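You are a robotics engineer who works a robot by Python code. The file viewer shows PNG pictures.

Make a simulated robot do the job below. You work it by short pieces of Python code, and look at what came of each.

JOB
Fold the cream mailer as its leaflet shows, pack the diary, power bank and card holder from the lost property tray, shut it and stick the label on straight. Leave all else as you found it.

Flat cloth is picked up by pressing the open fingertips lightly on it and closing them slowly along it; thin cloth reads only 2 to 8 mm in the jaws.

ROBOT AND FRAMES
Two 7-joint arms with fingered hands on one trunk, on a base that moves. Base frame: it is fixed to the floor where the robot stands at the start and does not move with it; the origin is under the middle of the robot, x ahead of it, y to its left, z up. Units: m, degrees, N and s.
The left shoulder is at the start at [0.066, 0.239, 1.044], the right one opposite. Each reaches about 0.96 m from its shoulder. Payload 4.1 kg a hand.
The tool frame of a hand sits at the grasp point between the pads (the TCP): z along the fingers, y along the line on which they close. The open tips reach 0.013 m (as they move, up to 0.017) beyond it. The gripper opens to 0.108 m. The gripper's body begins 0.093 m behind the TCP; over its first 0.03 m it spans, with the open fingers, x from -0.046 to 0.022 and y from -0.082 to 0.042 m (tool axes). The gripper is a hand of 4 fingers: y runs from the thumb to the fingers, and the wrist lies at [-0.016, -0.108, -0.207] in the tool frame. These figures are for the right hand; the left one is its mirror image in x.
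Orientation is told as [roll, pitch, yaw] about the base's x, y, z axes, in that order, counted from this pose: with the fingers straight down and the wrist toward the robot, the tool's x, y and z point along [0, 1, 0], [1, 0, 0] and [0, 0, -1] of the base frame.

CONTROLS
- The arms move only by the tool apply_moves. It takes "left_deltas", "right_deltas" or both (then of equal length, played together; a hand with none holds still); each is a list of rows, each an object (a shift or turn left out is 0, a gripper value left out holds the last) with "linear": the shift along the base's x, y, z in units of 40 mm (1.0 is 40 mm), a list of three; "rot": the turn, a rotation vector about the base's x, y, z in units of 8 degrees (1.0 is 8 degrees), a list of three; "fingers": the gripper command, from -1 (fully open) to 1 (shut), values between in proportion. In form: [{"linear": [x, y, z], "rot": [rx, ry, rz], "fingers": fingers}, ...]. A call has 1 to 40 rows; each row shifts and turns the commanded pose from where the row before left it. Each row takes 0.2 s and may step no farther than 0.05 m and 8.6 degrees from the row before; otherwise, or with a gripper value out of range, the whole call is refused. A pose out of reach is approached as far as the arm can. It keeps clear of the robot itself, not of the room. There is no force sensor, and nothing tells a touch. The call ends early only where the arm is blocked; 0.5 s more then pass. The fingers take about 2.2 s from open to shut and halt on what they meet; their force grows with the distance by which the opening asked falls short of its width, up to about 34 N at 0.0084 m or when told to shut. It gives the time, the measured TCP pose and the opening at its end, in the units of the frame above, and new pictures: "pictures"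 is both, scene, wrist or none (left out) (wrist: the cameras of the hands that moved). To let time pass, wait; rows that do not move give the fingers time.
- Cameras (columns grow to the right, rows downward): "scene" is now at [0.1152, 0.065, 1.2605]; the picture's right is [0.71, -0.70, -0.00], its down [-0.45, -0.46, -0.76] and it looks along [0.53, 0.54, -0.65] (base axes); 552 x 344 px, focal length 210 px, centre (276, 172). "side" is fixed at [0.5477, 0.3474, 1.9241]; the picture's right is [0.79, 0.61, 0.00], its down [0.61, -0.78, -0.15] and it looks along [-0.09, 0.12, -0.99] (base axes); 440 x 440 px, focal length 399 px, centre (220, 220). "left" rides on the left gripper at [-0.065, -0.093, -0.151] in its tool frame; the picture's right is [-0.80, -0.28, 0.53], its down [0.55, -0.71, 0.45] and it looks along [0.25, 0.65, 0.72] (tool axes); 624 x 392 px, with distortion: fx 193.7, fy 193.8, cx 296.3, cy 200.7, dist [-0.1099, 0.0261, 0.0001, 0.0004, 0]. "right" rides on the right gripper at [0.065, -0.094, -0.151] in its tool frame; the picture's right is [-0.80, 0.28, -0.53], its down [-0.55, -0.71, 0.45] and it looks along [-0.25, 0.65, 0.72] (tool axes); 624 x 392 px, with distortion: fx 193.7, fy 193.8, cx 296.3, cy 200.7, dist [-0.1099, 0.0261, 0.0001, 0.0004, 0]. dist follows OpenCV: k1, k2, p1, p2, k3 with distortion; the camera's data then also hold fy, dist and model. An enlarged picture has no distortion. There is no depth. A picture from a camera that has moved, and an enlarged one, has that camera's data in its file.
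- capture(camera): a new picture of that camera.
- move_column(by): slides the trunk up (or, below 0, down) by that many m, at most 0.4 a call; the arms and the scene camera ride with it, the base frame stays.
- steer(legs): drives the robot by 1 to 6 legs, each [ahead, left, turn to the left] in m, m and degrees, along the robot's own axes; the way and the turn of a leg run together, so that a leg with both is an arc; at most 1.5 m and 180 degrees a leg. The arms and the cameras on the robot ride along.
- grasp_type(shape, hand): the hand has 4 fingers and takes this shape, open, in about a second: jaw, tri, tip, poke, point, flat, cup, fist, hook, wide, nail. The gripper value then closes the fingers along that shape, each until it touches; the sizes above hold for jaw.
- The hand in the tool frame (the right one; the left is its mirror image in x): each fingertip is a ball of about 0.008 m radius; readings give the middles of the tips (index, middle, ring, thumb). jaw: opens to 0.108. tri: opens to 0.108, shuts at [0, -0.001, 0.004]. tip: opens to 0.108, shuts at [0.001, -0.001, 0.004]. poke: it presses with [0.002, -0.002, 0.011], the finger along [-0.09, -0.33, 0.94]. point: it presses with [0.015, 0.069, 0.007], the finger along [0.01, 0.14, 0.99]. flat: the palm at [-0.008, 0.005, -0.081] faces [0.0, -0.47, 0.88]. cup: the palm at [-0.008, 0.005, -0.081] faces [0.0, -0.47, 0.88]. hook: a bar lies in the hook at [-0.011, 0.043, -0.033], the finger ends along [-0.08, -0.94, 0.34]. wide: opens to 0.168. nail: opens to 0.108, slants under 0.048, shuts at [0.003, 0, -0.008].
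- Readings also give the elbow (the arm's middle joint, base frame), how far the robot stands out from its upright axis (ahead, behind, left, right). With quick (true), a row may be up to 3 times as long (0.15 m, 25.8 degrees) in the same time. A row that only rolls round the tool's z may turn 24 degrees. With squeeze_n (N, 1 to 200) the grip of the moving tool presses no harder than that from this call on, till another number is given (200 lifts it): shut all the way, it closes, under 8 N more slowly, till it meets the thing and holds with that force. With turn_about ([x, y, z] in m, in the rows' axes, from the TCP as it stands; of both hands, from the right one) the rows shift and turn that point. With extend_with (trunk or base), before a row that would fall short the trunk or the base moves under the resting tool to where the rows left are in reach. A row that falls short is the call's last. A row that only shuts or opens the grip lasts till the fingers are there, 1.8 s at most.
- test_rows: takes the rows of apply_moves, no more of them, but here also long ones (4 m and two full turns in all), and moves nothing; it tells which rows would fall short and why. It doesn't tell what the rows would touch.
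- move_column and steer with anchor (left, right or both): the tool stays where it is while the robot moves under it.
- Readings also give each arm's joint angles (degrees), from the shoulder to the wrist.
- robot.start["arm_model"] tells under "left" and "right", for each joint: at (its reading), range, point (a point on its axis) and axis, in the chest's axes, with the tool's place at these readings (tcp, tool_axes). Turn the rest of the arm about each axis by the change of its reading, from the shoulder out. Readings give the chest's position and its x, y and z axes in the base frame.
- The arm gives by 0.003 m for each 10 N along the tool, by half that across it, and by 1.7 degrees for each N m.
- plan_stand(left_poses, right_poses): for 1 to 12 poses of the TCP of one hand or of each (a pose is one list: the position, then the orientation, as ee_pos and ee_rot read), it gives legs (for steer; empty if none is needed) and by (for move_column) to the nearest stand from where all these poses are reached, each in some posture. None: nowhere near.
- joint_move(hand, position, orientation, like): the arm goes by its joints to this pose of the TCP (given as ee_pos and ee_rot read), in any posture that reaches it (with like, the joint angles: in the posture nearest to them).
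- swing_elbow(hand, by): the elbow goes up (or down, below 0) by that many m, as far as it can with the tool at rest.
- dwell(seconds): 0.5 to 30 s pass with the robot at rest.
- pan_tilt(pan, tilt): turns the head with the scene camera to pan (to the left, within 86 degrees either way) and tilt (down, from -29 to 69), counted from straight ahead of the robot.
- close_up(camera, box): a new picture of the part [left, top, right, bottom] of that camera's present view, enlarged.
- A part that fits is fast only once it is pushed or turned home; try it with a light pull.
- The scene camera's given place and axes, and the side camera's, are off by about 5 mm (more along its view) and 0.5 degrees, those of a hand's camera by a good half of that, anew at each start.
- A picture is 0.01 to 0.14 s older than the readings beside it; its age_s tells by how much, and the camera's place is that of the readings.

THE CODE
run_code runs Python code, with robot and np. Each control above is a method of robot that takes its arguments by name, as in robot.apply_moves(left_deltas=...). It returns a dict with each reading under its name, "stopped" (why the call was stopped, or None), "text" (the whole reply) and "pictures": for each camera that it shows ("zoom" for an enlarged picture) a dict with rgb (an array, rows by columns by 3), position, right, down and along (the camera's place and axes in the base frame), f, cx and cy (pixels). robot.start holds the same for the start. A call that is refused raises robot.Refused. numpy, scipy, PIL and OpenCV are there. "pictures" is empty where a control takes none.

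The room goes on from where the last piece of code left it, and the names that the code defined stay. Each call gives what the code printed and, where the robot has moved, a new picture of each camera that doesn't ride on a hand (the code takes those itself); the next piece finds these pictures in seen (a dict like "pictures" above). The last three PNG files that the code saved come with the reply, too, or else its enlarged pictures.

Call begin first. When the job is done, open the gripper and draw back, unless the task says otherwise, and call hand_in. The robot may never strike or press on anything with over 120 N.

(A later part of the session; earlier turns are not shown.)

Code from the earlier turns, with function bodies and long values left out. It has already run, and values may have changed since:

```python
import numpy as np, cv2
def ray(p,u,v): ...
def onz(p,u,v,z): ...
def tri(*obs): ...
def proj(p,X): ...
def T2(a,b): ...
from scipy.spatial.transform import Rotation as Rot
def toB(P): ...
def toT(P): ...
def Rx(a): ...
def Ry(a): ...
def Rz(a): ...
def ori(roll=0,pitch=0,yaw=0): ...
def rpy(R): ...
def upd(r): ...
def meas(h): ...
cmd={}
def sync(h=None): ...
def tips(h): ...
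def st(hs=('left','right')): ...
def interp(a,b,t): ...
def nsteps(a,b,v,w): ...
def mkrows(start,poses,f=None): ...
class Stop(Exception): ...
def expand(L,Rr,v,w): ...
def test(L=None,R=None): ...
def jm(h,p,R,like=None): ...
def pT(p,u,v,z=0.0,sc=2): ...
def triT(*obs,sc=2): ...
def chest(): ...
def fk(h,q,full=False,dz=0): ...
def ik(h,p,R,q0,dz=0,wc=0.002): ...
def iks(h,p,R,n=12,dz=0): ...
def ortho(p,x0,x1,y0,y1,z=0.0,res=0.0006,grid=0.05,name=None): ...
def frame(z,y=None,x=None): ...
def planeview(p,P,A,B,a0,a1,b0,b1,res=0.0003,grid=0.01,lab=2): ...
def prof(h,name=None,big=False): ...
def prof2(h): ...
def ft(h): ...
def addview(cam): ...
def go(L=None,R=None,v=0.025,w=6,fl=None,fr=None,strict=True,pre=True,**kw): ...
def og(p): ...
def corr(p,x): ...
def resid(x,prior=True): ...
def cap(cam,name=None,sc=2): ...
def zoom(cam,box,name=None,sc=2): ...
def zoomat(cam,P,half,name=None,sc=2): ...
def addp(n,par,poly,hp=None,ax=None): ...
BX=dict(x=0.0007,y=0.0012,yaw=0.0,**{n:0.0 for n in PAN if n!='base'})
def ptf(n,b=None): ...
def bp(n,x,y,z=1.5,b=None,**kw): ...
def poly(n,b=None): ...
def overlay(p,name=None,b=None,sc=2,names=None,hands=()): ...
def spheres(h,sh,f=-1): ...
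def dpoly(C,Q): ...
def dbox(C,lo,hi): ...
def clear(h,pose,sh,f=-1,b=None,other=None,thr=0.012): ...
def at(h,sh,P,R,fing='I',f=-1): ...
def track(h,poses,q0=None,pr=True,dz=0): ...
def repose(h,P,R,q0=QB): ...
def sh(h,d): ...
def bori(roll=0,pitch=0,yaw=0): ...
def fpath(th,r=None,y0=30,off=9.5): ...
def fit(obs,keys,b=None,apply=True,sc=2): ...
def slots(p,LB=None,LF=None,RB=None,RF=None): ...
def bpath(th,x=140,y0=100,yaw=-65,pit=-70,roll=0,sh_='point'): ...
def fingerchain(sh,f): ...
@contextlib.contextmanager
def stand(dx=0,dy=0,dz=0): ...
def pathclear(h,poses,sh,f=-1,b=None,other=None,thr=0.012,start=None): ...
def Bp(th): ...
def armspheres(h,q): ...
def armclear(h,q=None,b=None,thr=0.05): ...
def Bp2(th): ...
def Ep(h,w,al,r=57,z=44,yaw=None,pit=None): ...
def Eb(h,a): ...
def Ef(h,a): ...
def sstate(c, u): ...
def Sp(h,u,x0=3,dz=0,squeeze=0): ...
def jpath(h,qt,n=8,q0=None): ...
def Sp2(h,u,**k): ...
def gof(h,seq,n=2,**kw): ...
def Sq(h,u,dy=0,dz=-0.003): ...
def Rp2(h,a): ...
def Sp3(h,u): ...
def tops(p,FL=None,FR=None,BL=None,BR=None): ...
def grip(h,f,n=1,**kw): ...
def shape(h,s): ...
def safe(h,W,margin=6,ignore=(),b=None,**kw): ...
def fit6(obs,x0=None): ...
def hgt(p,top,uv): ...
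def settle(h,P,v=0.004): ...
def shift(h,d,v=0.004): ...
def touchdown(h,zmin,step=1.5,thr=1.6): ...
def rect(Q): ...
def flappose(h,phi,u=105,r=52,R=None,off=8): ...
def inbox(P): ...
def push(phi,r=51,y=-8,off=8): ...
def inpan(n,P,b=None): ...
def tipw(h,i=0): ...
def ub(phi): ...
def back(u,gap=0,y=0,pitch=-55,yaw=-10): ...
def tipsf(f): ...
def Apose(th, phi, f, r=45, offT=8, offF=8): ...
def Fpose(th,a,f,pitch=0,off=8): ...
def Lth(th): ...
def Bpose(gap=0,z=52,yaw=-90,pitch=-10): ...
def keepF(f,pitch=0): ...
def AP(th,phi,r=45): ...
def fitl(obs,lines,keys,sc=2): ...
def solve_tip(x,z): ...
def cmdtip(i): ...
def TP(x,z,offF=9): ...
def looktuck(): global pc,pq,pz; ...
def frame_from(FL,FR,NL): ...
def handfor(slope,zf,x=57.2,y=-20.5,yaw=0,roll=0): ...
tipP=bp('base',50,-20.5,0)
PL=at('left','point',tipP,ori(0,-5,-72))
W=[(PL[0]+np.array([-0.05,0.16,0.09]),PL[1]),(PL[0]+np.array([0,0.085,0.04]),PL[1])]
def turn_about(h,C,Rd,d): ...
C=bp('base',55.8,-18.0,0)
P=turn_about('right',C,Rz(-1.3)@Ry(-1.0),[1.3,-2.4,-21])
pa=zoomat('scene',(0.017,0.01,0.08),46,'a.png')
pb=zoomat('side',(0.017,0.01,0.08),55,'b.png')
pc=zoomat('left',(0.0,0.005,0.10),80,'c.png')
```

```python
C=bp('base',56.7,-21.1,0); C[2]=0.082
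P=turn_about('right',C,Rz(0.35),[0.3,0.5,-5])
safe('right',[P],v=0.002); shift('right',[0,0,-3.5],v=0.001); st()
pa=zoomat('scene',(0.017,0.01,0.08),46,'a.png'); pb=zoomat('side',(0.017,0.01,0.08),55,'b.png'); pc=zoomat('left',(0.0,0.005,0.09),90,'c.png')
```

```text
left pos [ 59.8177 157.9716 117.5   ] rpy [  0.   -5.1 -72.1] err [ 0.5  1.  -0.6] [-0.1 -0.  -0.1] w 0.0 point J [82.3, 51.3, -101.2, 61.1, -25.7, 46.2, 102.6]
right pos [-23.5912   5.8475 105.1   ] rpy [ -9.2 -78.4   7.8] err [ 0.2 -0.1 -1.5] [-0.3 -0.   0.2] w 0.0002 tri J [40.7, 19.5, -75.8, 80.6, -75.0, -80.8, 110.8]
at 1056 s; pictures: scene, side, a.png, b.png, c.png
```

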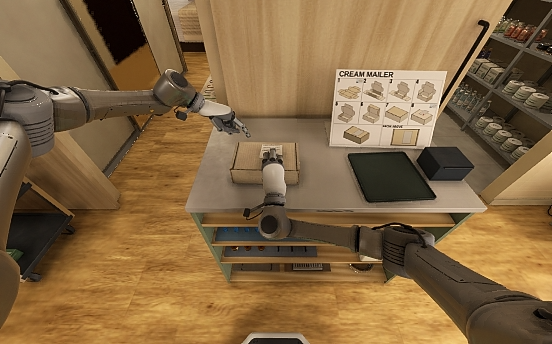

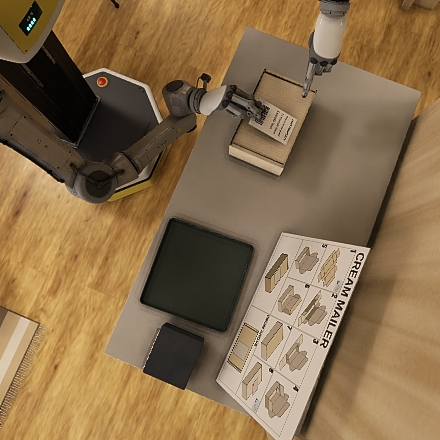

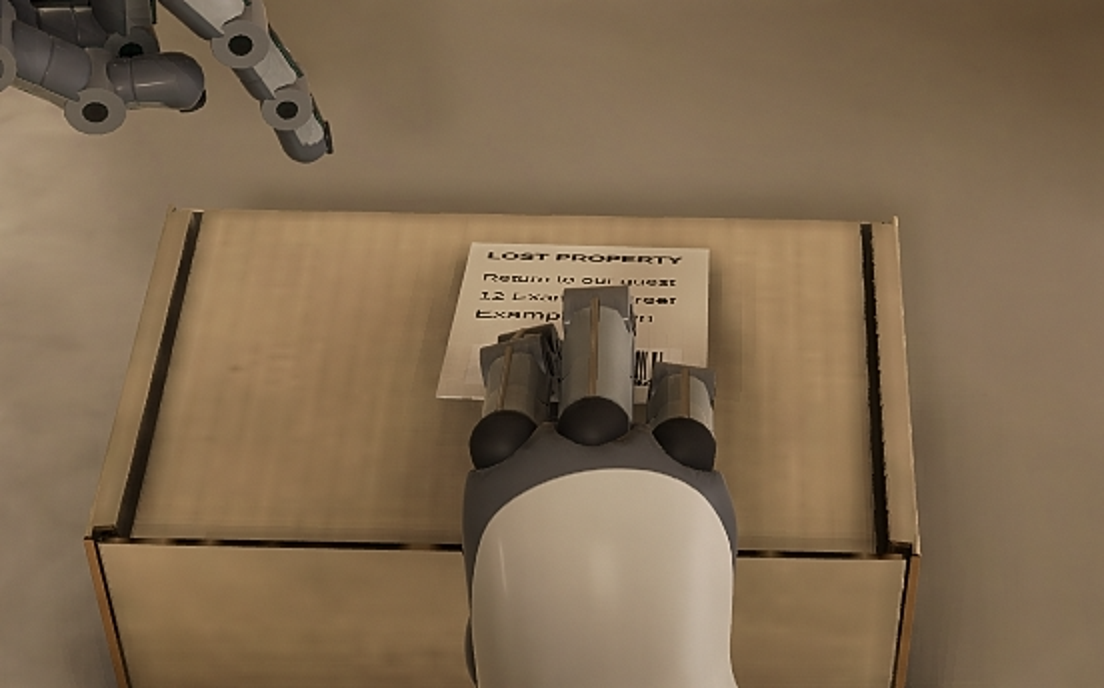

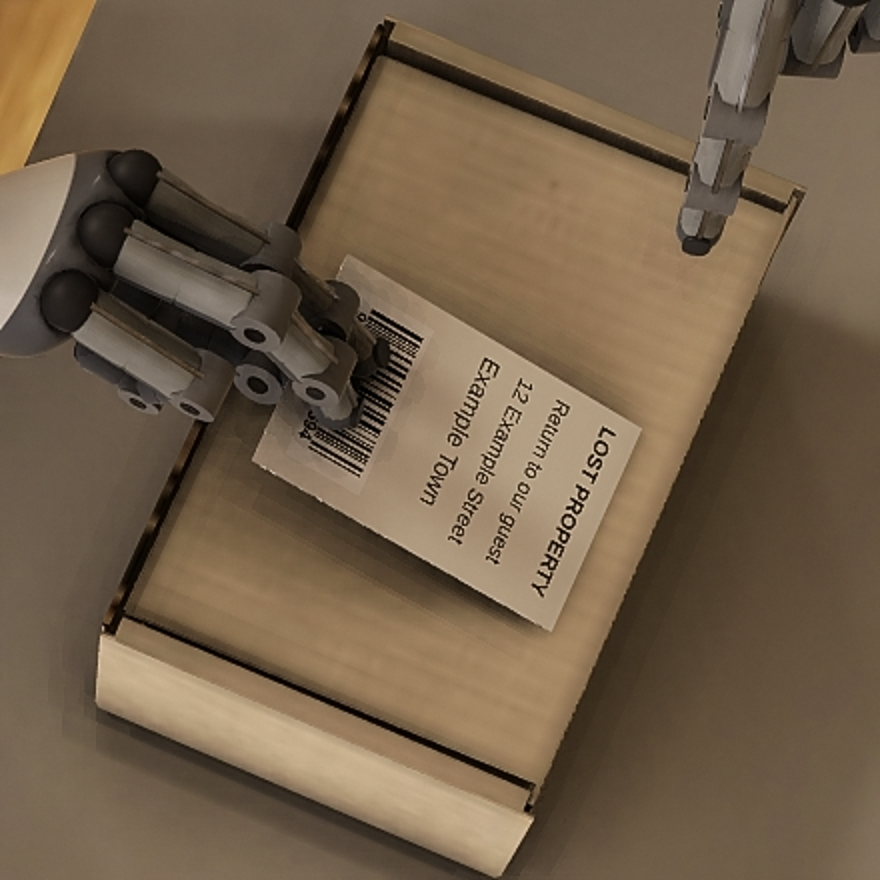

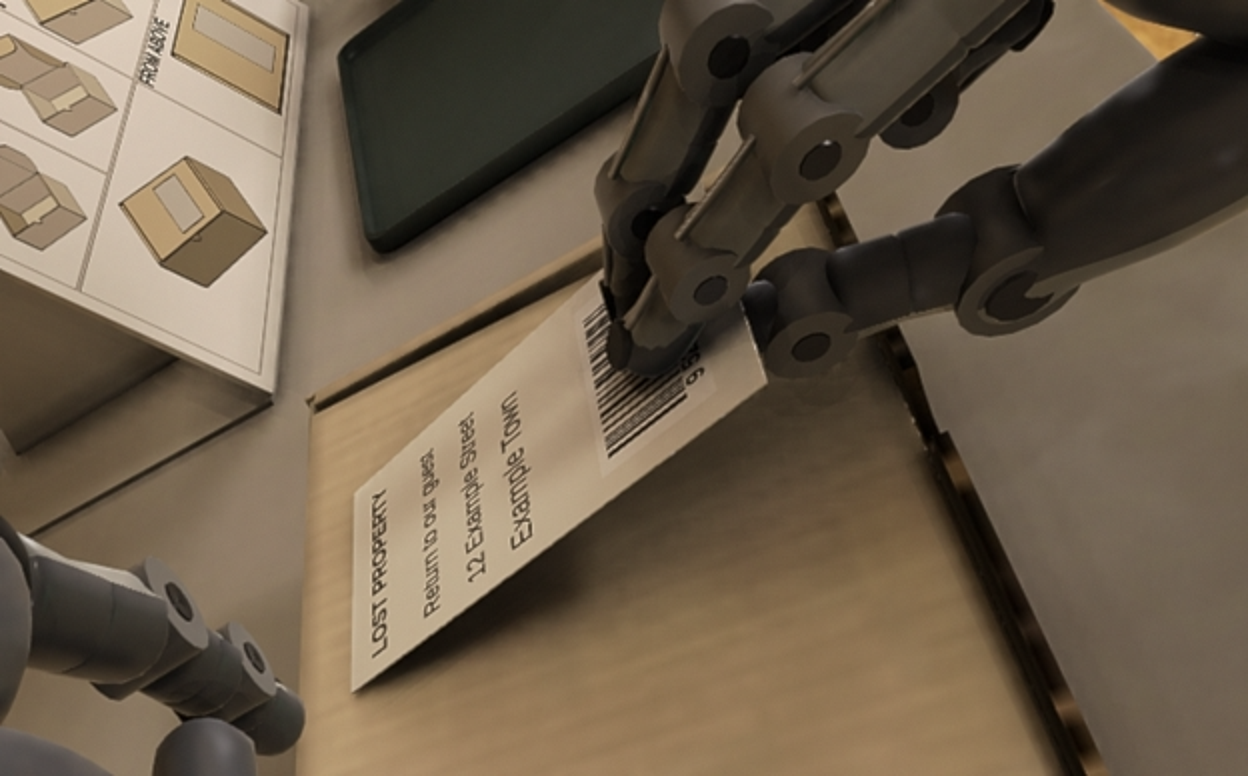

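```python
for n,obs in [('FL',[(pa,471,242),(pb,642,429),(pc,352,694)]),('FR',[(pa,709,249),(pb,551,632),(pc,354,494)]),('NL',[(pa,435,397),(pb,348,254),(pc,767,383)])]:
    x,e=triT(*obs); x2,e2=triT(*obs[:2]); print(n,inbox(x).round(1),e,inbox(x2).round(1),e2)
print(inbox(pT(pb,252,460,0.109)))
tipP=bp('base',53,-20.5,0); tipP[2]=0.095
PL=at('left','point',tipP,ori(0,-5,-72))
safe('left',[(PL[0]+np.array([0,0,0.022]),PL[1])],v=0.01); safe('left',[PL],v=0.004); st()
print(inbox(tipw('left',0)))
pa=zoomat('scene',(0.03,0.01,0.08),40,'a.png'); pb=zoomat('side',(0.017,0.01,0.08),55,'b.png'); pc=zoomat('left',(0.03,0.005,0.09),110,'c.png')
```

```text
FL [58.  18.4 75.4] [0.4 0.1 0.4] [57.9 18.2 75.8] [0. 0.]
FR [ 57.5 -57.9  75.1] [0.3 0.2 0.2] [ 57.3 -58.   75.4] [0.2 0.2]
NL [-51.6  18.7 108.7] [0.2 0.6 0.5] [-51.1  18.8 108.5] [0.2 0.2]
[-51.5352 -57.2285 109.    ]
left pos [62.0705 74.192  87.1   ] rpy [  0.1  -5.1 -72.1] err [-0.2  2.3 -2. ] [-0.1 -0.1 -0.1] w 0.0 point J [82.4, 42.4, -102.3, 58.9, -26.7, 40.4, 106.9]
right pos [-23.5728   5.5318 105.1   ] rpy [ -9.1 -78.4   7.7] err [ 0.3 -0.4 -1.5] [-0.3 -0.   0.2] w 0.0002 tri J [40.7, 19.5, -75.8, 80.7, -75.0, -80.8, 110.8]
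[ 52.312  -18.8884  92.5647]
at 1061 s; pictures: scene, side, a.png, b.png, c.png
```

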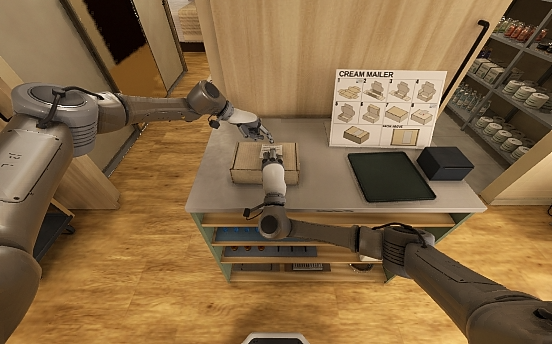

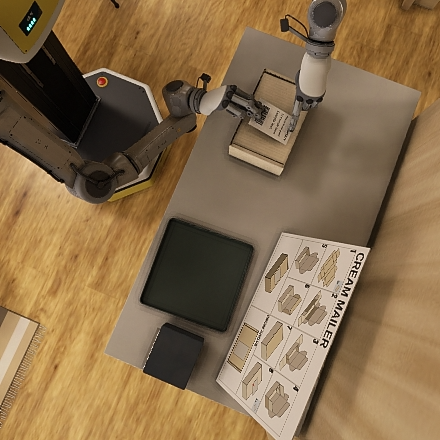

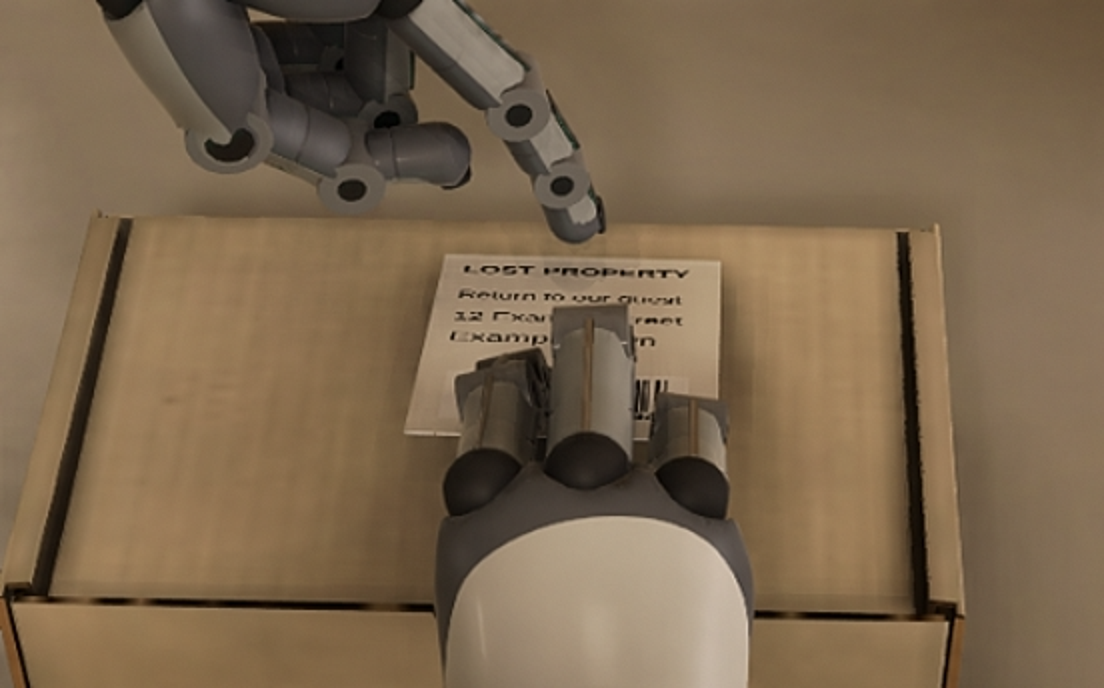

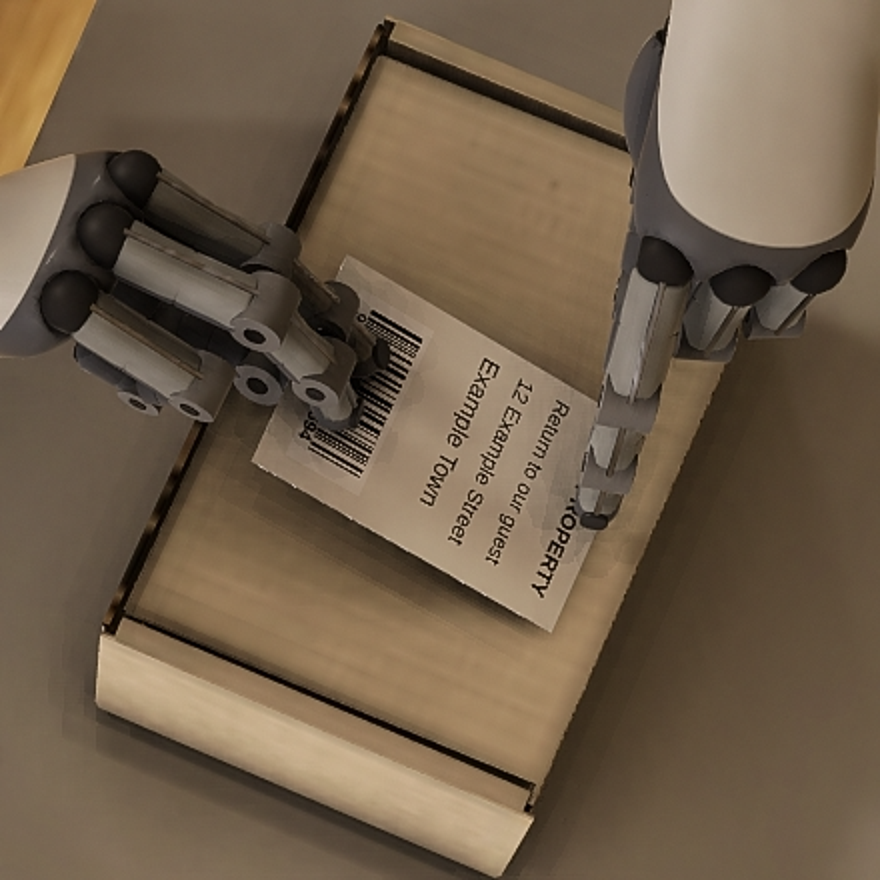

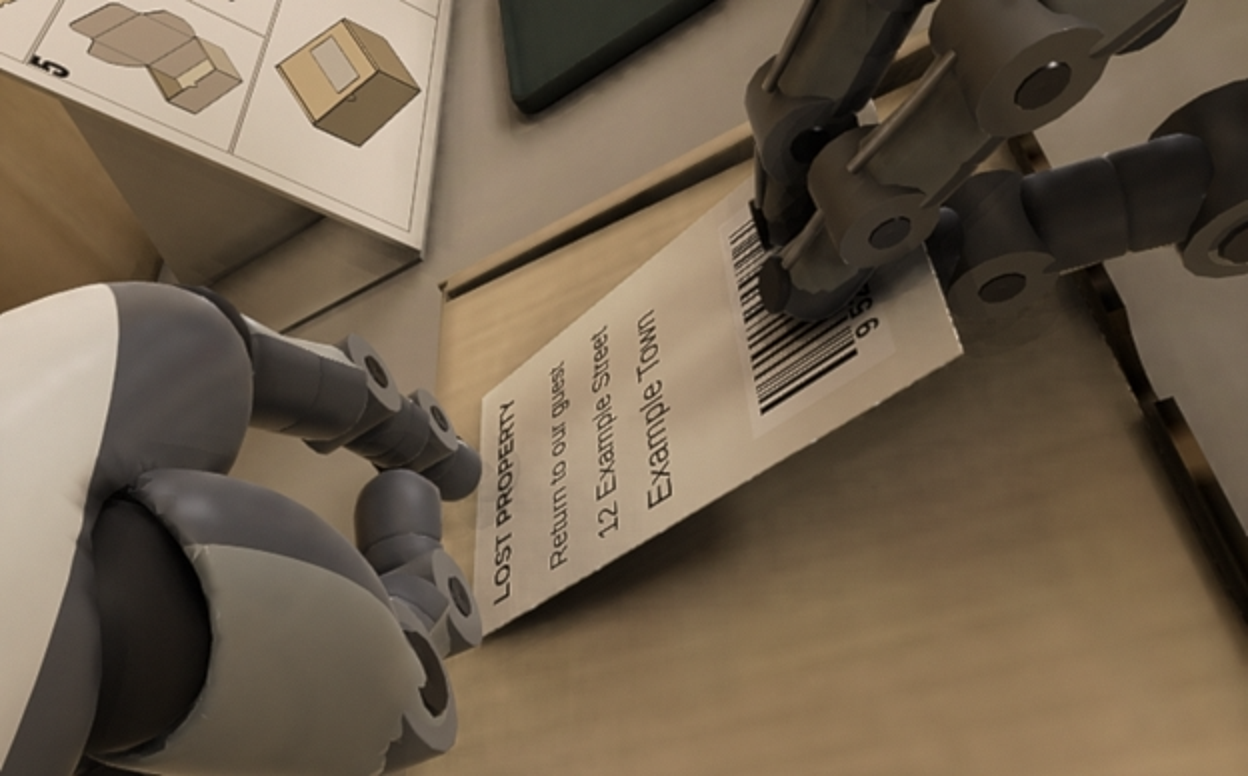

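```python
x,e=triT((pa,572,218),(pc,452,472)); print(inbox(x),e)
shift('left',[-1.5,-1.5,-4],v=0.002)
for i in range(4):
    shift('left',[0,0,-1.5]); print('cmd %.1f meas %.1f'%(cmd['left'][0][2]*1000,meas('left')[0][2]*1000),inbox(tipw('left',0)).round(1),ft('left')[0])
pa=zoomat('scene',(0.03,0.01,0.08),40,'a.png'); pc=zoomat('left',(0.03,0.005,0.09),110,'c.png')
```

```text
[ 54.0349 -17.6816  91.4504] [0.5 0.5]
cmd 83.6 meas 82.4 [ 51.2 -19.8  87.9] [-15.5  68.5   0.6]
cmd 82.1 meas 80.8 [ 50.8 -20.7  86.4] [-15.5  68.5   0.6]
cmd 80.6 meas 80.8 [ 51.2 -21.4  86.3] [-15.5  68.5   0.6]
cmd 79.1 meas 79.9 [ 51.4 -21.5  85.5] [-15.5  68.5   0.6]
at 1065 s; pictures: scene, side, a.png, c.png
```

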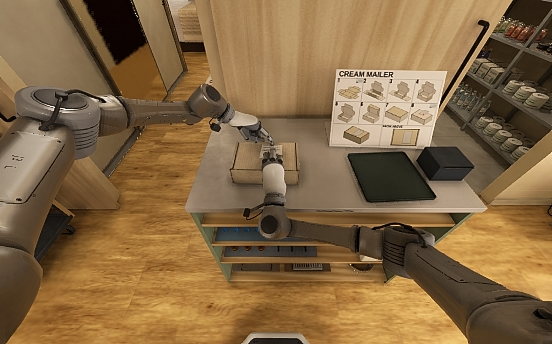

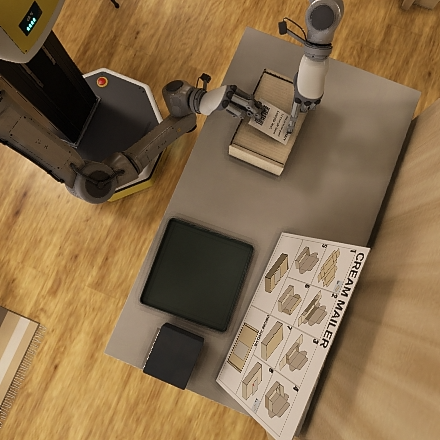

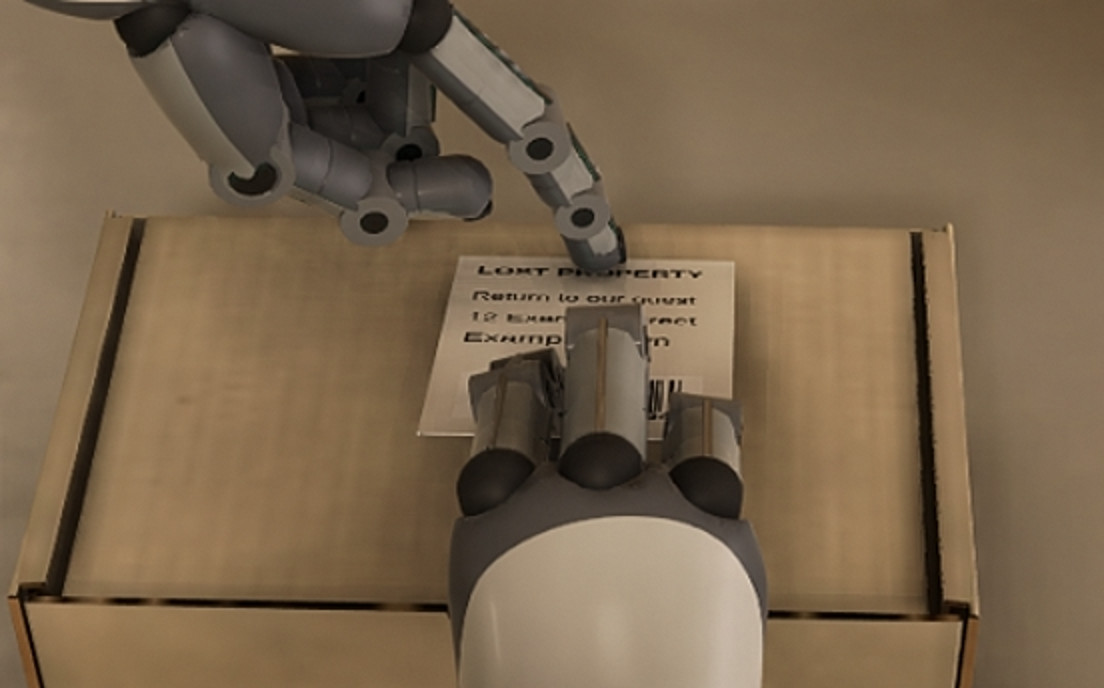

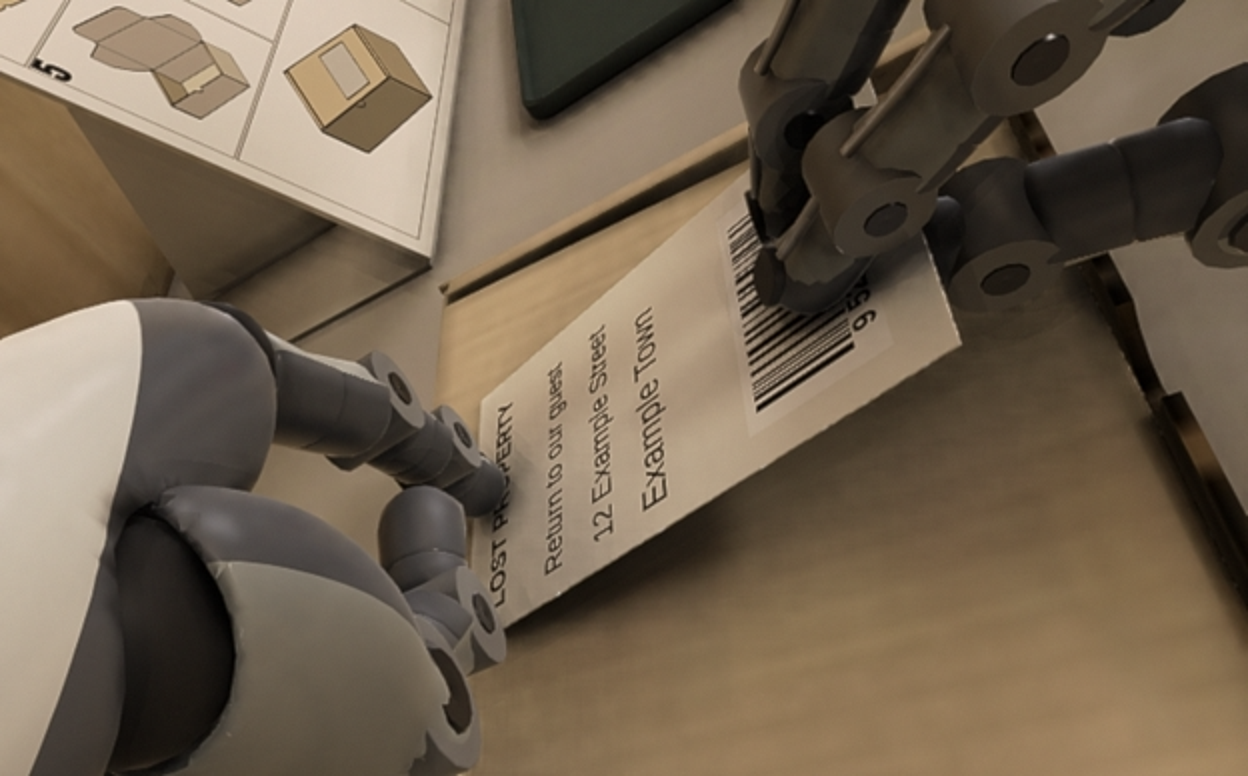

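```python
for f in (1,0.85,0.75,0.6): print(f,clear('right',meas('right'),'tri',f,thr=0.03))
shift('left',[0,0,-1.5]); print('cmd %.1f meas %.1f'%(cmd['left'][0][2]*1000,meas('left')[0][2]*1000),inbox(tipw('left',0)).round(1))
grip('right',0.8,2); st(); print(ft('right')); print(inbox(tipw('right',3)),inbox(tipw('left',0)))
pa=zoomat('scene',(0.03,0.01,0.08),40,'a.png'); pb=zoomat('side',(0.017,0.01,0.08),55,'b.png'); pc=zoomat('left',(0.0,0.005,0.09),120,'c.png')
```

```text
1 {'F': ('T2', 9), 'lid': ('T2', 9), 'tuck': ('T2', 9)}
0.85 {'F': ('T2', 4), 'lid': ('T2', 4), 'tuck': ('T2', 4)}
0.75 {'F': ('T2', 1), 'lid': ('T2', 1), 'tuck': ('T2', 1)}
0.6 {'F': ('T2', -4), 'lid': ('T2', -3), 'tuck': ('T2', -3)}
cmd 77.6 meas 77.3 [ 51.1 -21.4  83. ]
left pos [60.8323 71.5224 77.1   ] rpy [ -0.1  -5.3 -72.1] err [ 0.   1.1 -0.5] [-0.3  0.  -0.1] w 0.1038 point J [81.5, 42.0, -102.0, 58.9, -26.8, 39.6, 106.4]
right pos [-23.5728   5.5318 105.1   ] rpy [ -9.  -78.4   7.5] err [ 0.3 -0.4 -1.5] [-0.3 -0.   0.1] w 0.0097 tri J [40.7, 19.5, -75.8, 80.7, -75.0, -80.8, 110.8]
[[ 10.3  11.3   3.8]
 [ -9.4   9.2   3.4]
 [-26.6  -4.9 -70.6]
 [  0.5 -12.3   4. ]]
[-38.0923 -20.0295  92.2411] [ 51.1316 -21.566   82.8569]
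at 1067 s; pictures: scene, side, a.png, b.png, c.png
```

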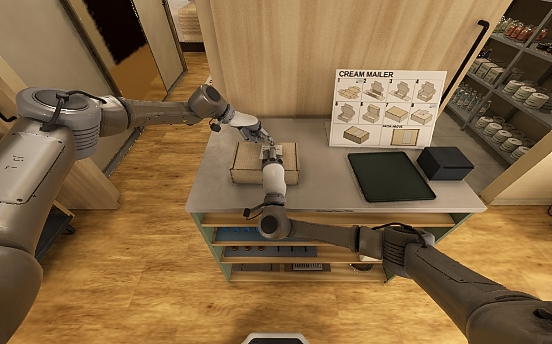

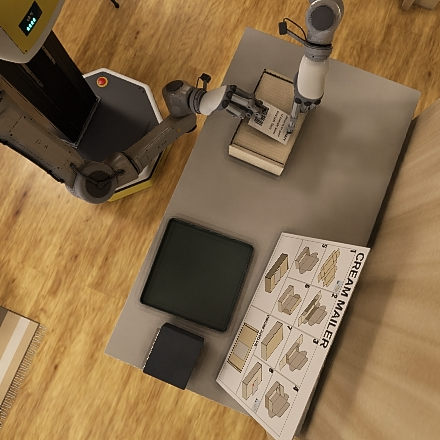

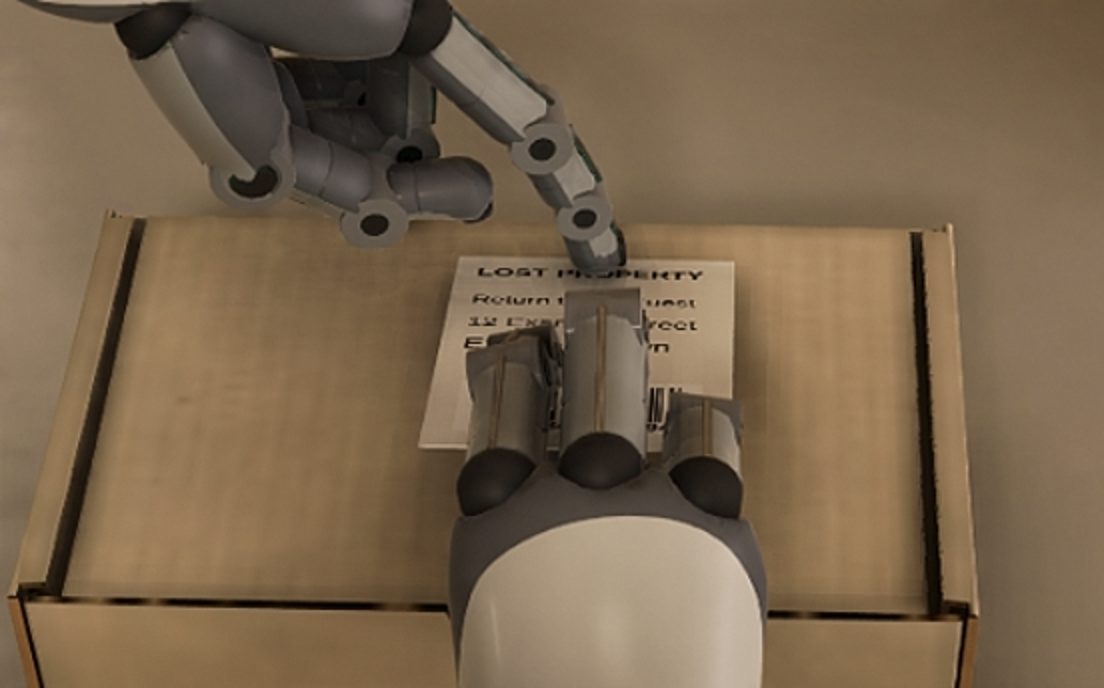

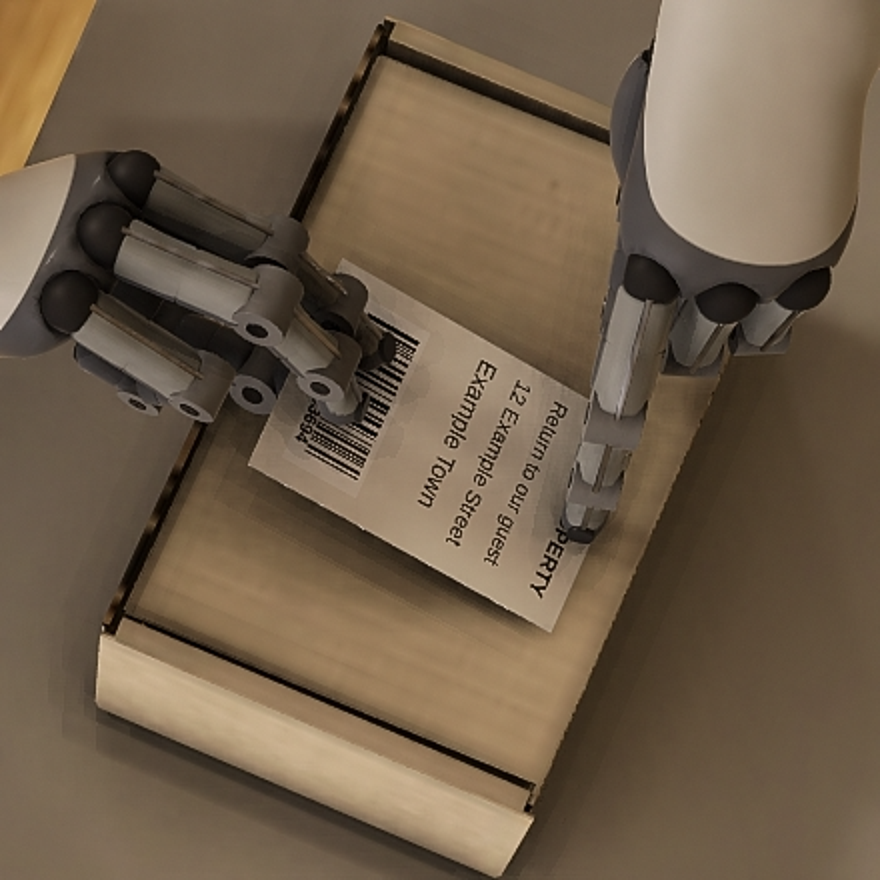

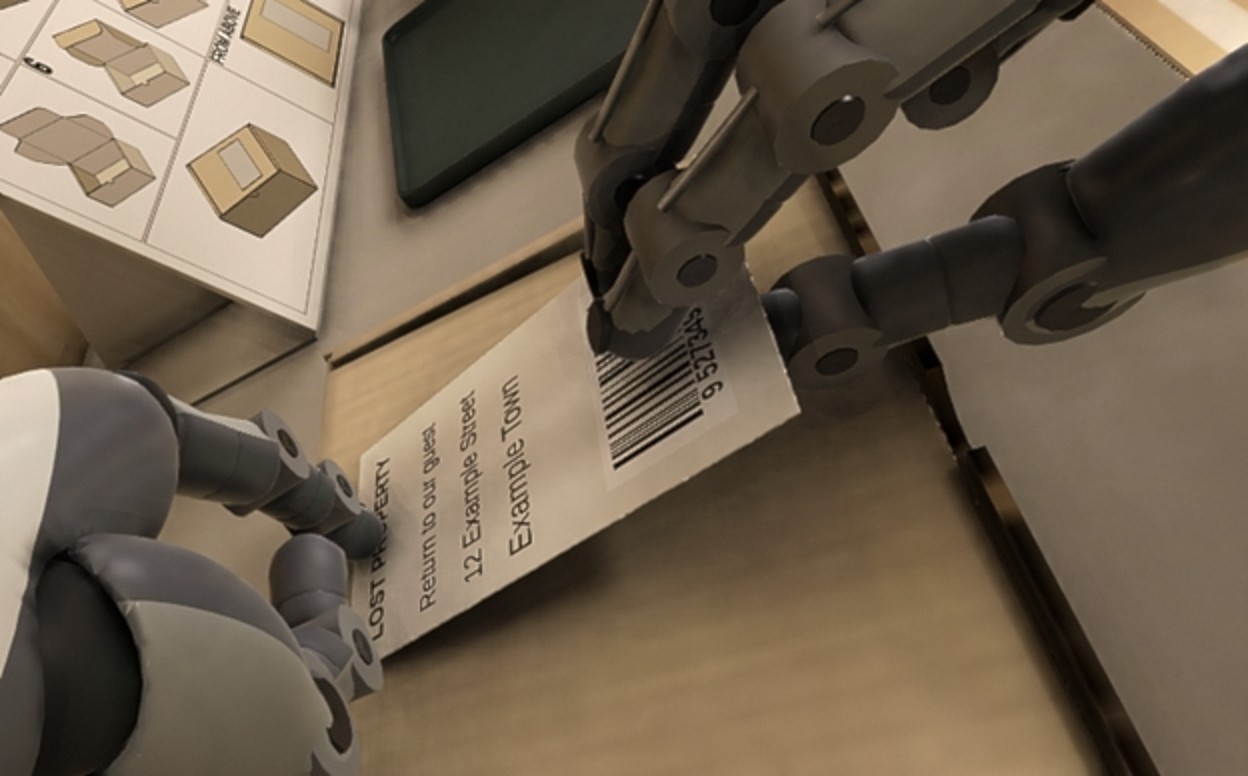

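```python
shift('left',[0,0,-1.0])
d=Rz(BX['yaw'])@np.array([-1,0,0.])
shift('right',d*12,v=0.002)
pc=zoomat('left',(0.0,0.005,0.09),120,'a.png')
shift('right',d*22,v=0.002); st()
print(inbox(tipw('right',3)),inbox(tipw('left',0)))
pb=zoomat('side',(0.017,0.01,0.08),55,'b.png'); pc=zoomat('left',(0.0,0.005,0.09),120,'c.png')
```

```text
left pos [60.9104 71.812  74.9   ] rpy [  0.   -5.2 -72.2] err [ 0.1  1.4 -1.7] [-0.2 -0.1 -0.2] w 0.1037 point J [81.5, 42.0, -102.1, 58.8, -26.8, 39.7, 106.4]
right pos [-56.857    5.3979 106.1   ] rpy [ -9.  -78.2   7.6] err [ 1.  -1.4 -0.5] [-0.3  0.2  0.2] w 0.0104 tri J [38.6, 20.1, -77.1, 85.8, -76.2, -83.3, 107.3]
[-73.0637 -20.3512  92.126 ] [ 52.3963 -19.2886  81.1806]
at 1072 s; pictures: scene, side, a.png, b.png, c.png
```

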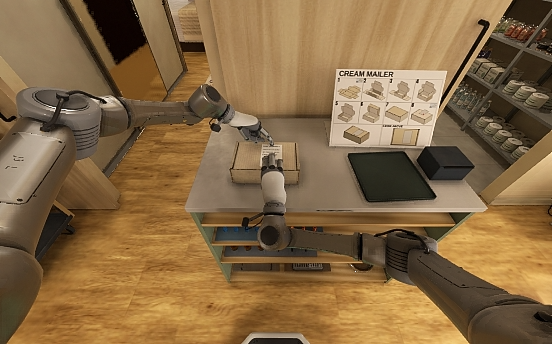

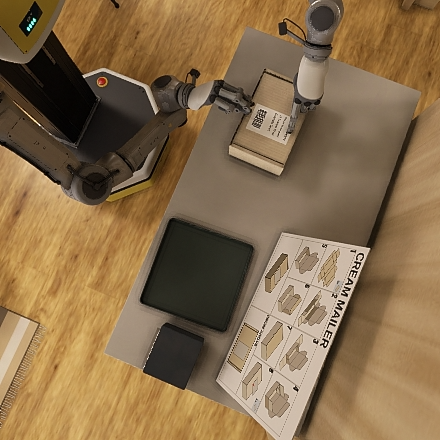

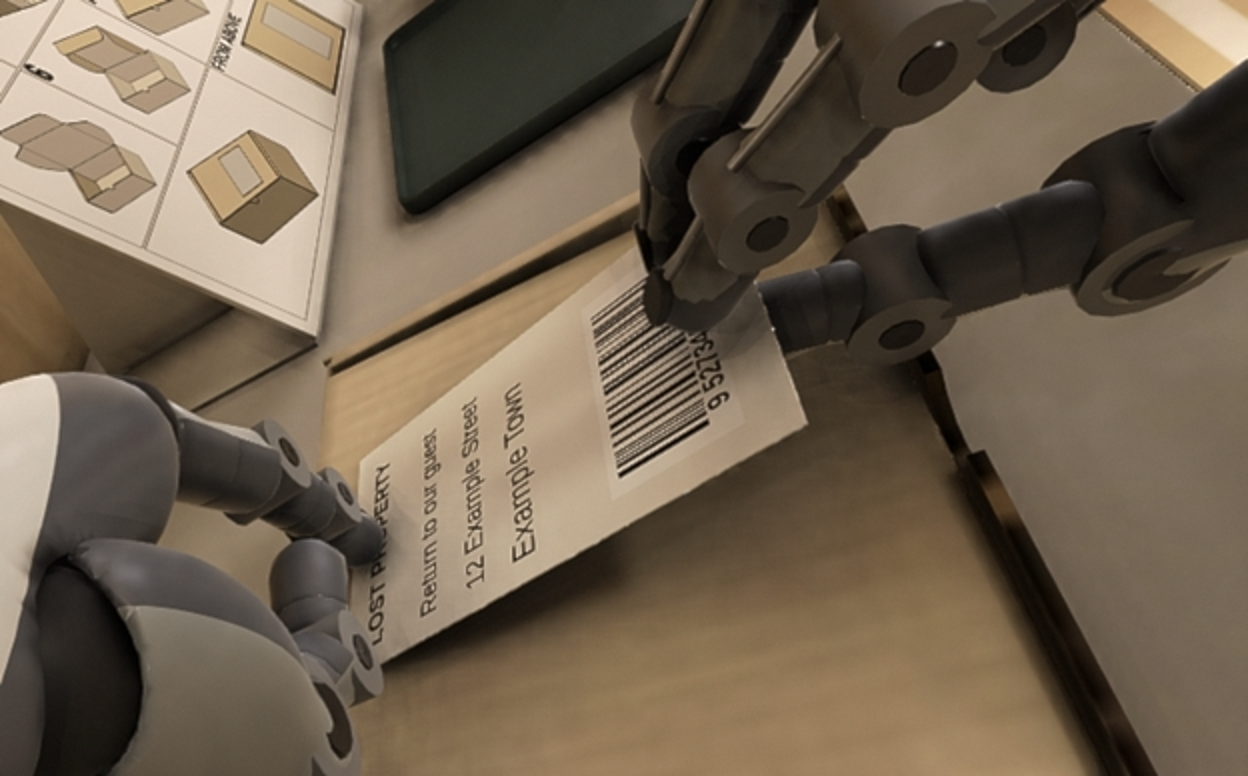

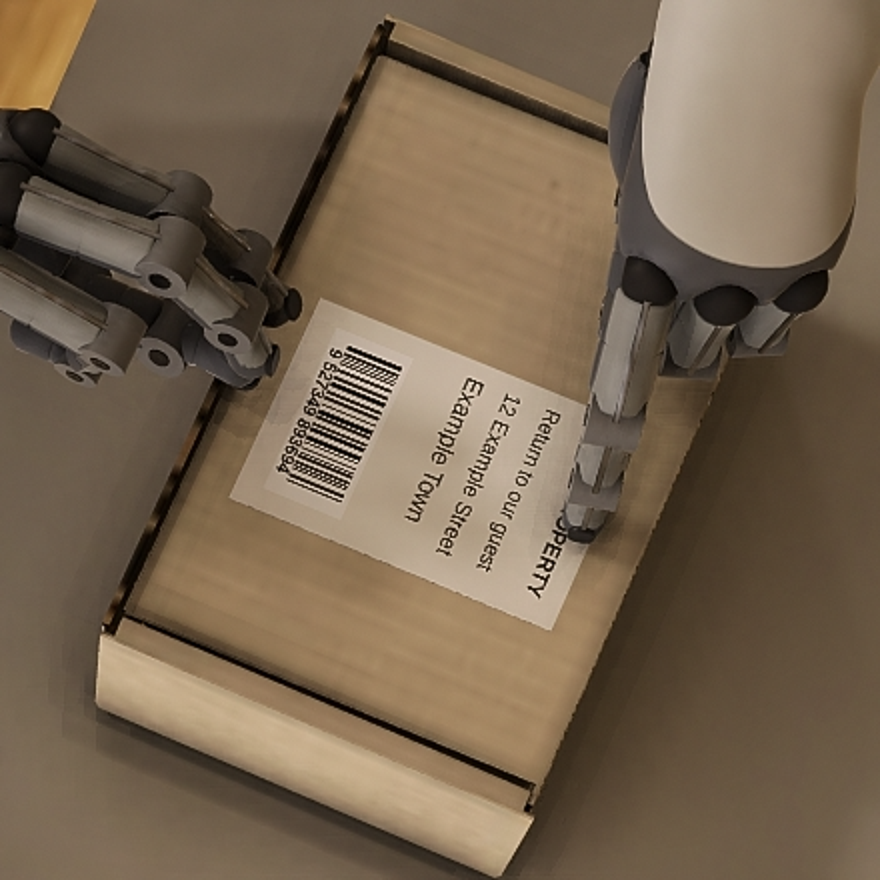

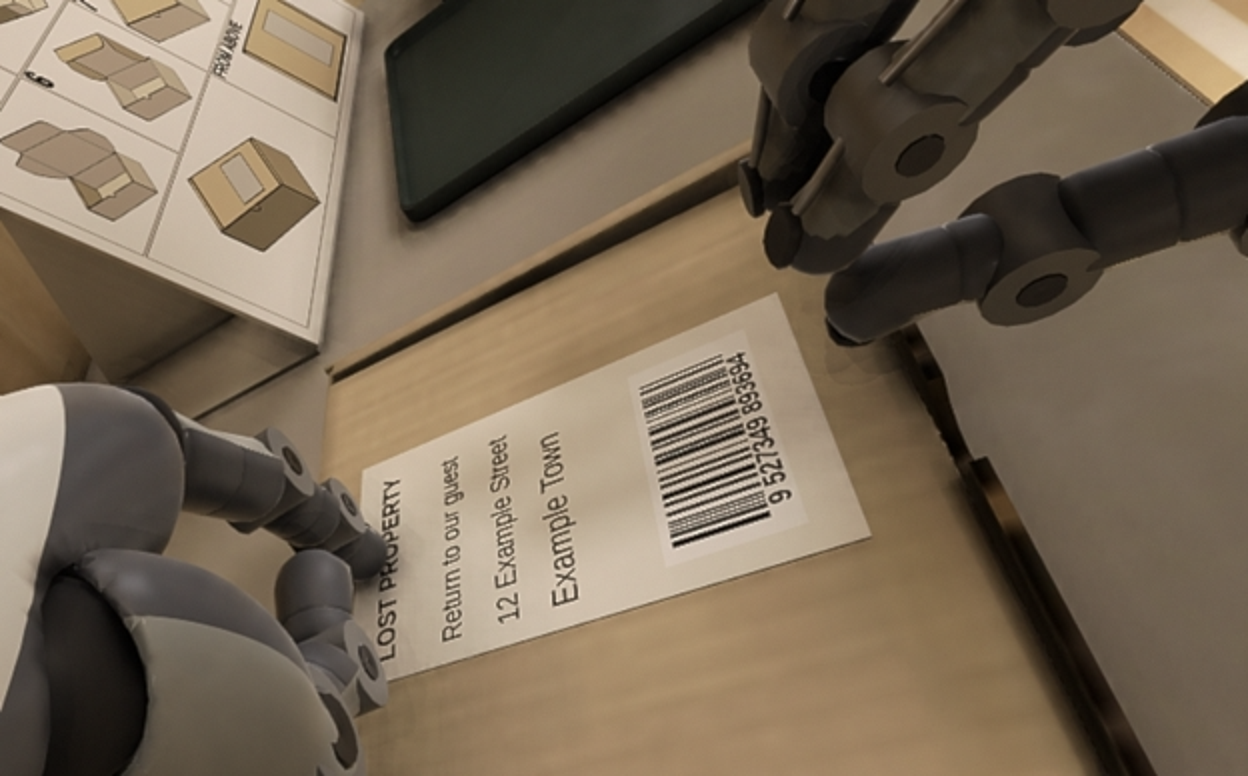

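```python
for n,obs in [('FR',[(pb,552,631),(pc,363,470)]),('NL',[(pb,321,298),(pc,872,538)]),('NR',[(pb,229,497),(pc,777,293)])]:
    x,e=triT(*obs); print(n,inbox(x).round(1),e,inbox(pT(pb,obs[0][1],obs[0][2],0.0735)).round(1))
p,R=cmd['right']
safe('right',[(p+np.array([-0.04,0,0.02]),R),(p+np.array([-0.09,-0.12,0.10]),ori(0,-70,0))],margin=2,v=0.012)
for i in range(3):
    shift('left',[0,0,-1.0]); print('cmd %.1f meas %.1f'%(cmd['left'][0][2]*1000,meas('left')[0][2]*1000),inbox(tipw('left',0)).round(1),ft('left')[0])
upd(robot.dwell(seconds=1.0)); st()
pa=zoomat('scene',(0.017,0.02,0.07),46,'a.png')
```

```text
FR [ 57.7 -56.9  74.3] [0.1 0.1] [ 57.6 -56.6  73.5]
NL [-56.8  19.6  70.1] [0. 0.] [-56.5  18.1  73.5]
NR [-56.9 -56.6  70.7] [0.1 0.1] [-56.7 -57.7  73.5]
cmd 75.6 meas 75.4 [ 51.  -19.9  81.6] [-14.7  67.9   0. ]
cmd 74.6 meas 74.6 [ 51.  -21.2  81. ] [-14.7  67.9   0. ]
cmd 73.6 meas 74.2 [ 50.7 -21.   80.9] [-14.7  67.9   0. ]
left pos [59.1205 72.0879 74.7   ] rpy [ -0.1  -5.8 -72.1] err [-1.7  1.7  1.1] [-0.8 -0.2 -0.1] w 0.0 point J [80.8, 42.0, -101.6, 58.7, -26.5, 39.5, 105.7]
right pos [-147.699  -115.9264  206.    ] rpy [ -0.7 -70.    0.9] err [ 0.1 -2.7 -0.6] [-0.2 -0.   0.2] w 0.0104 tri J [32.6, 40.8, -73.4, 126.9, -65.5, -85.7, 89.0]
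at 1079 s; pictures: scene, side, a.png
```

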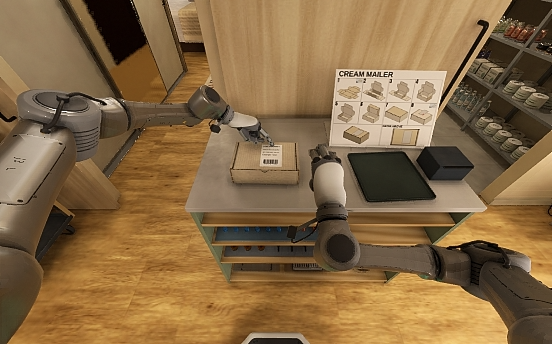

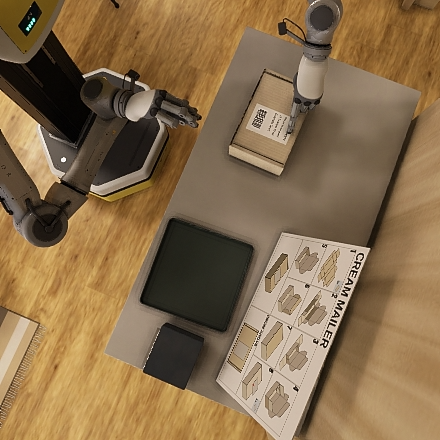

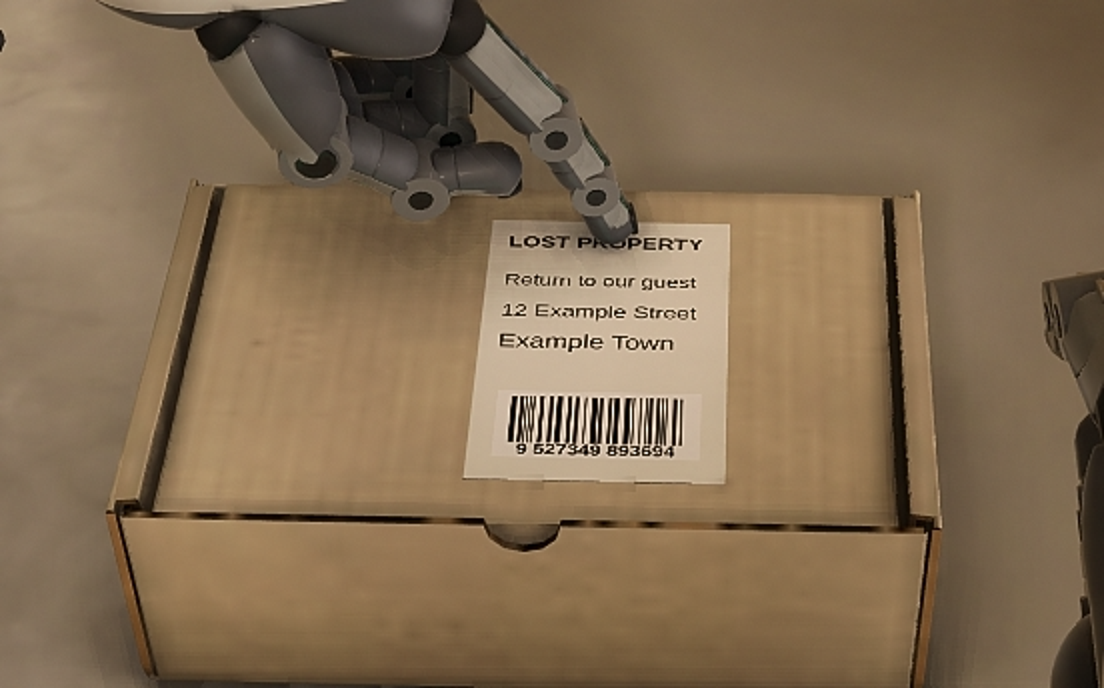

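```python
RL=ori(0,-3,-72)
def tipat(x,y,z):
    P=bp('base',x,y,0); P[2]=z/1000; return at('left','point',P,RL)
def rep():
    p,R=meas('left'); rv=np.degrees(Rot.from_matrix(R@cmd['left'][1].T).as_rotvec())
    print('dz %.1f'%((p[2]-cmd['left'][0][2])*1000),'rot',rv.round(1),'tip',inbox(tipw('left',0)).round(1),ft('left')[0])
shift('left',[0,0,-2.5],v=0.001); upd(robot.dwell(seconds=0.5)); rep()
shift('left',[0,0,20],v=0.004)
go(L=[tipat(0,-20,94)],v=0.012); go(L=[tipat(0,-20,82)],v=0.004); rep()
for i in range(4):
    shift('left',[0,0,-2.0]); rep()
pa=zoomat('scene',(0.017,0.02,0.07),46,'a.png'); pc=zoomat('right',(0.017,0.0,0.08),70,'c.png')
```

```text
dz 1.9 rot [-0.9 -0.2 -0.1] tip [ 50.3 -20.6  79.8] [-15.3  68.1   0.2]
dz -0.9 rot [-0.3 -0.3  0. ] tip [ -1.1 -18.9  81.3] [-15.3  68.1   0.2]
dz -0.7 rot [-0.5 -0.3 -0.1] tip [ -0.6 -17.8  79.7] [-15.3  68.1   0.2]
dz 0.8 rot [-0.4 -0.3  0. ] tip [ -0.6 -18.   79.1] [-15.3  68.1   0.2]
dz 1.3 rot [-0.7 -0.4 -0.1] tip [ -0.1 -18.8  79.6] [-15.2  68.4  -1.4]
dz 3.7 rot [-1.1 -0.4  0. ] tip [  0.4 -18.8  78.8] [-14.6  67.9   0.3]
at 1087 s; pictures: scene, side, a.png, c.png
```

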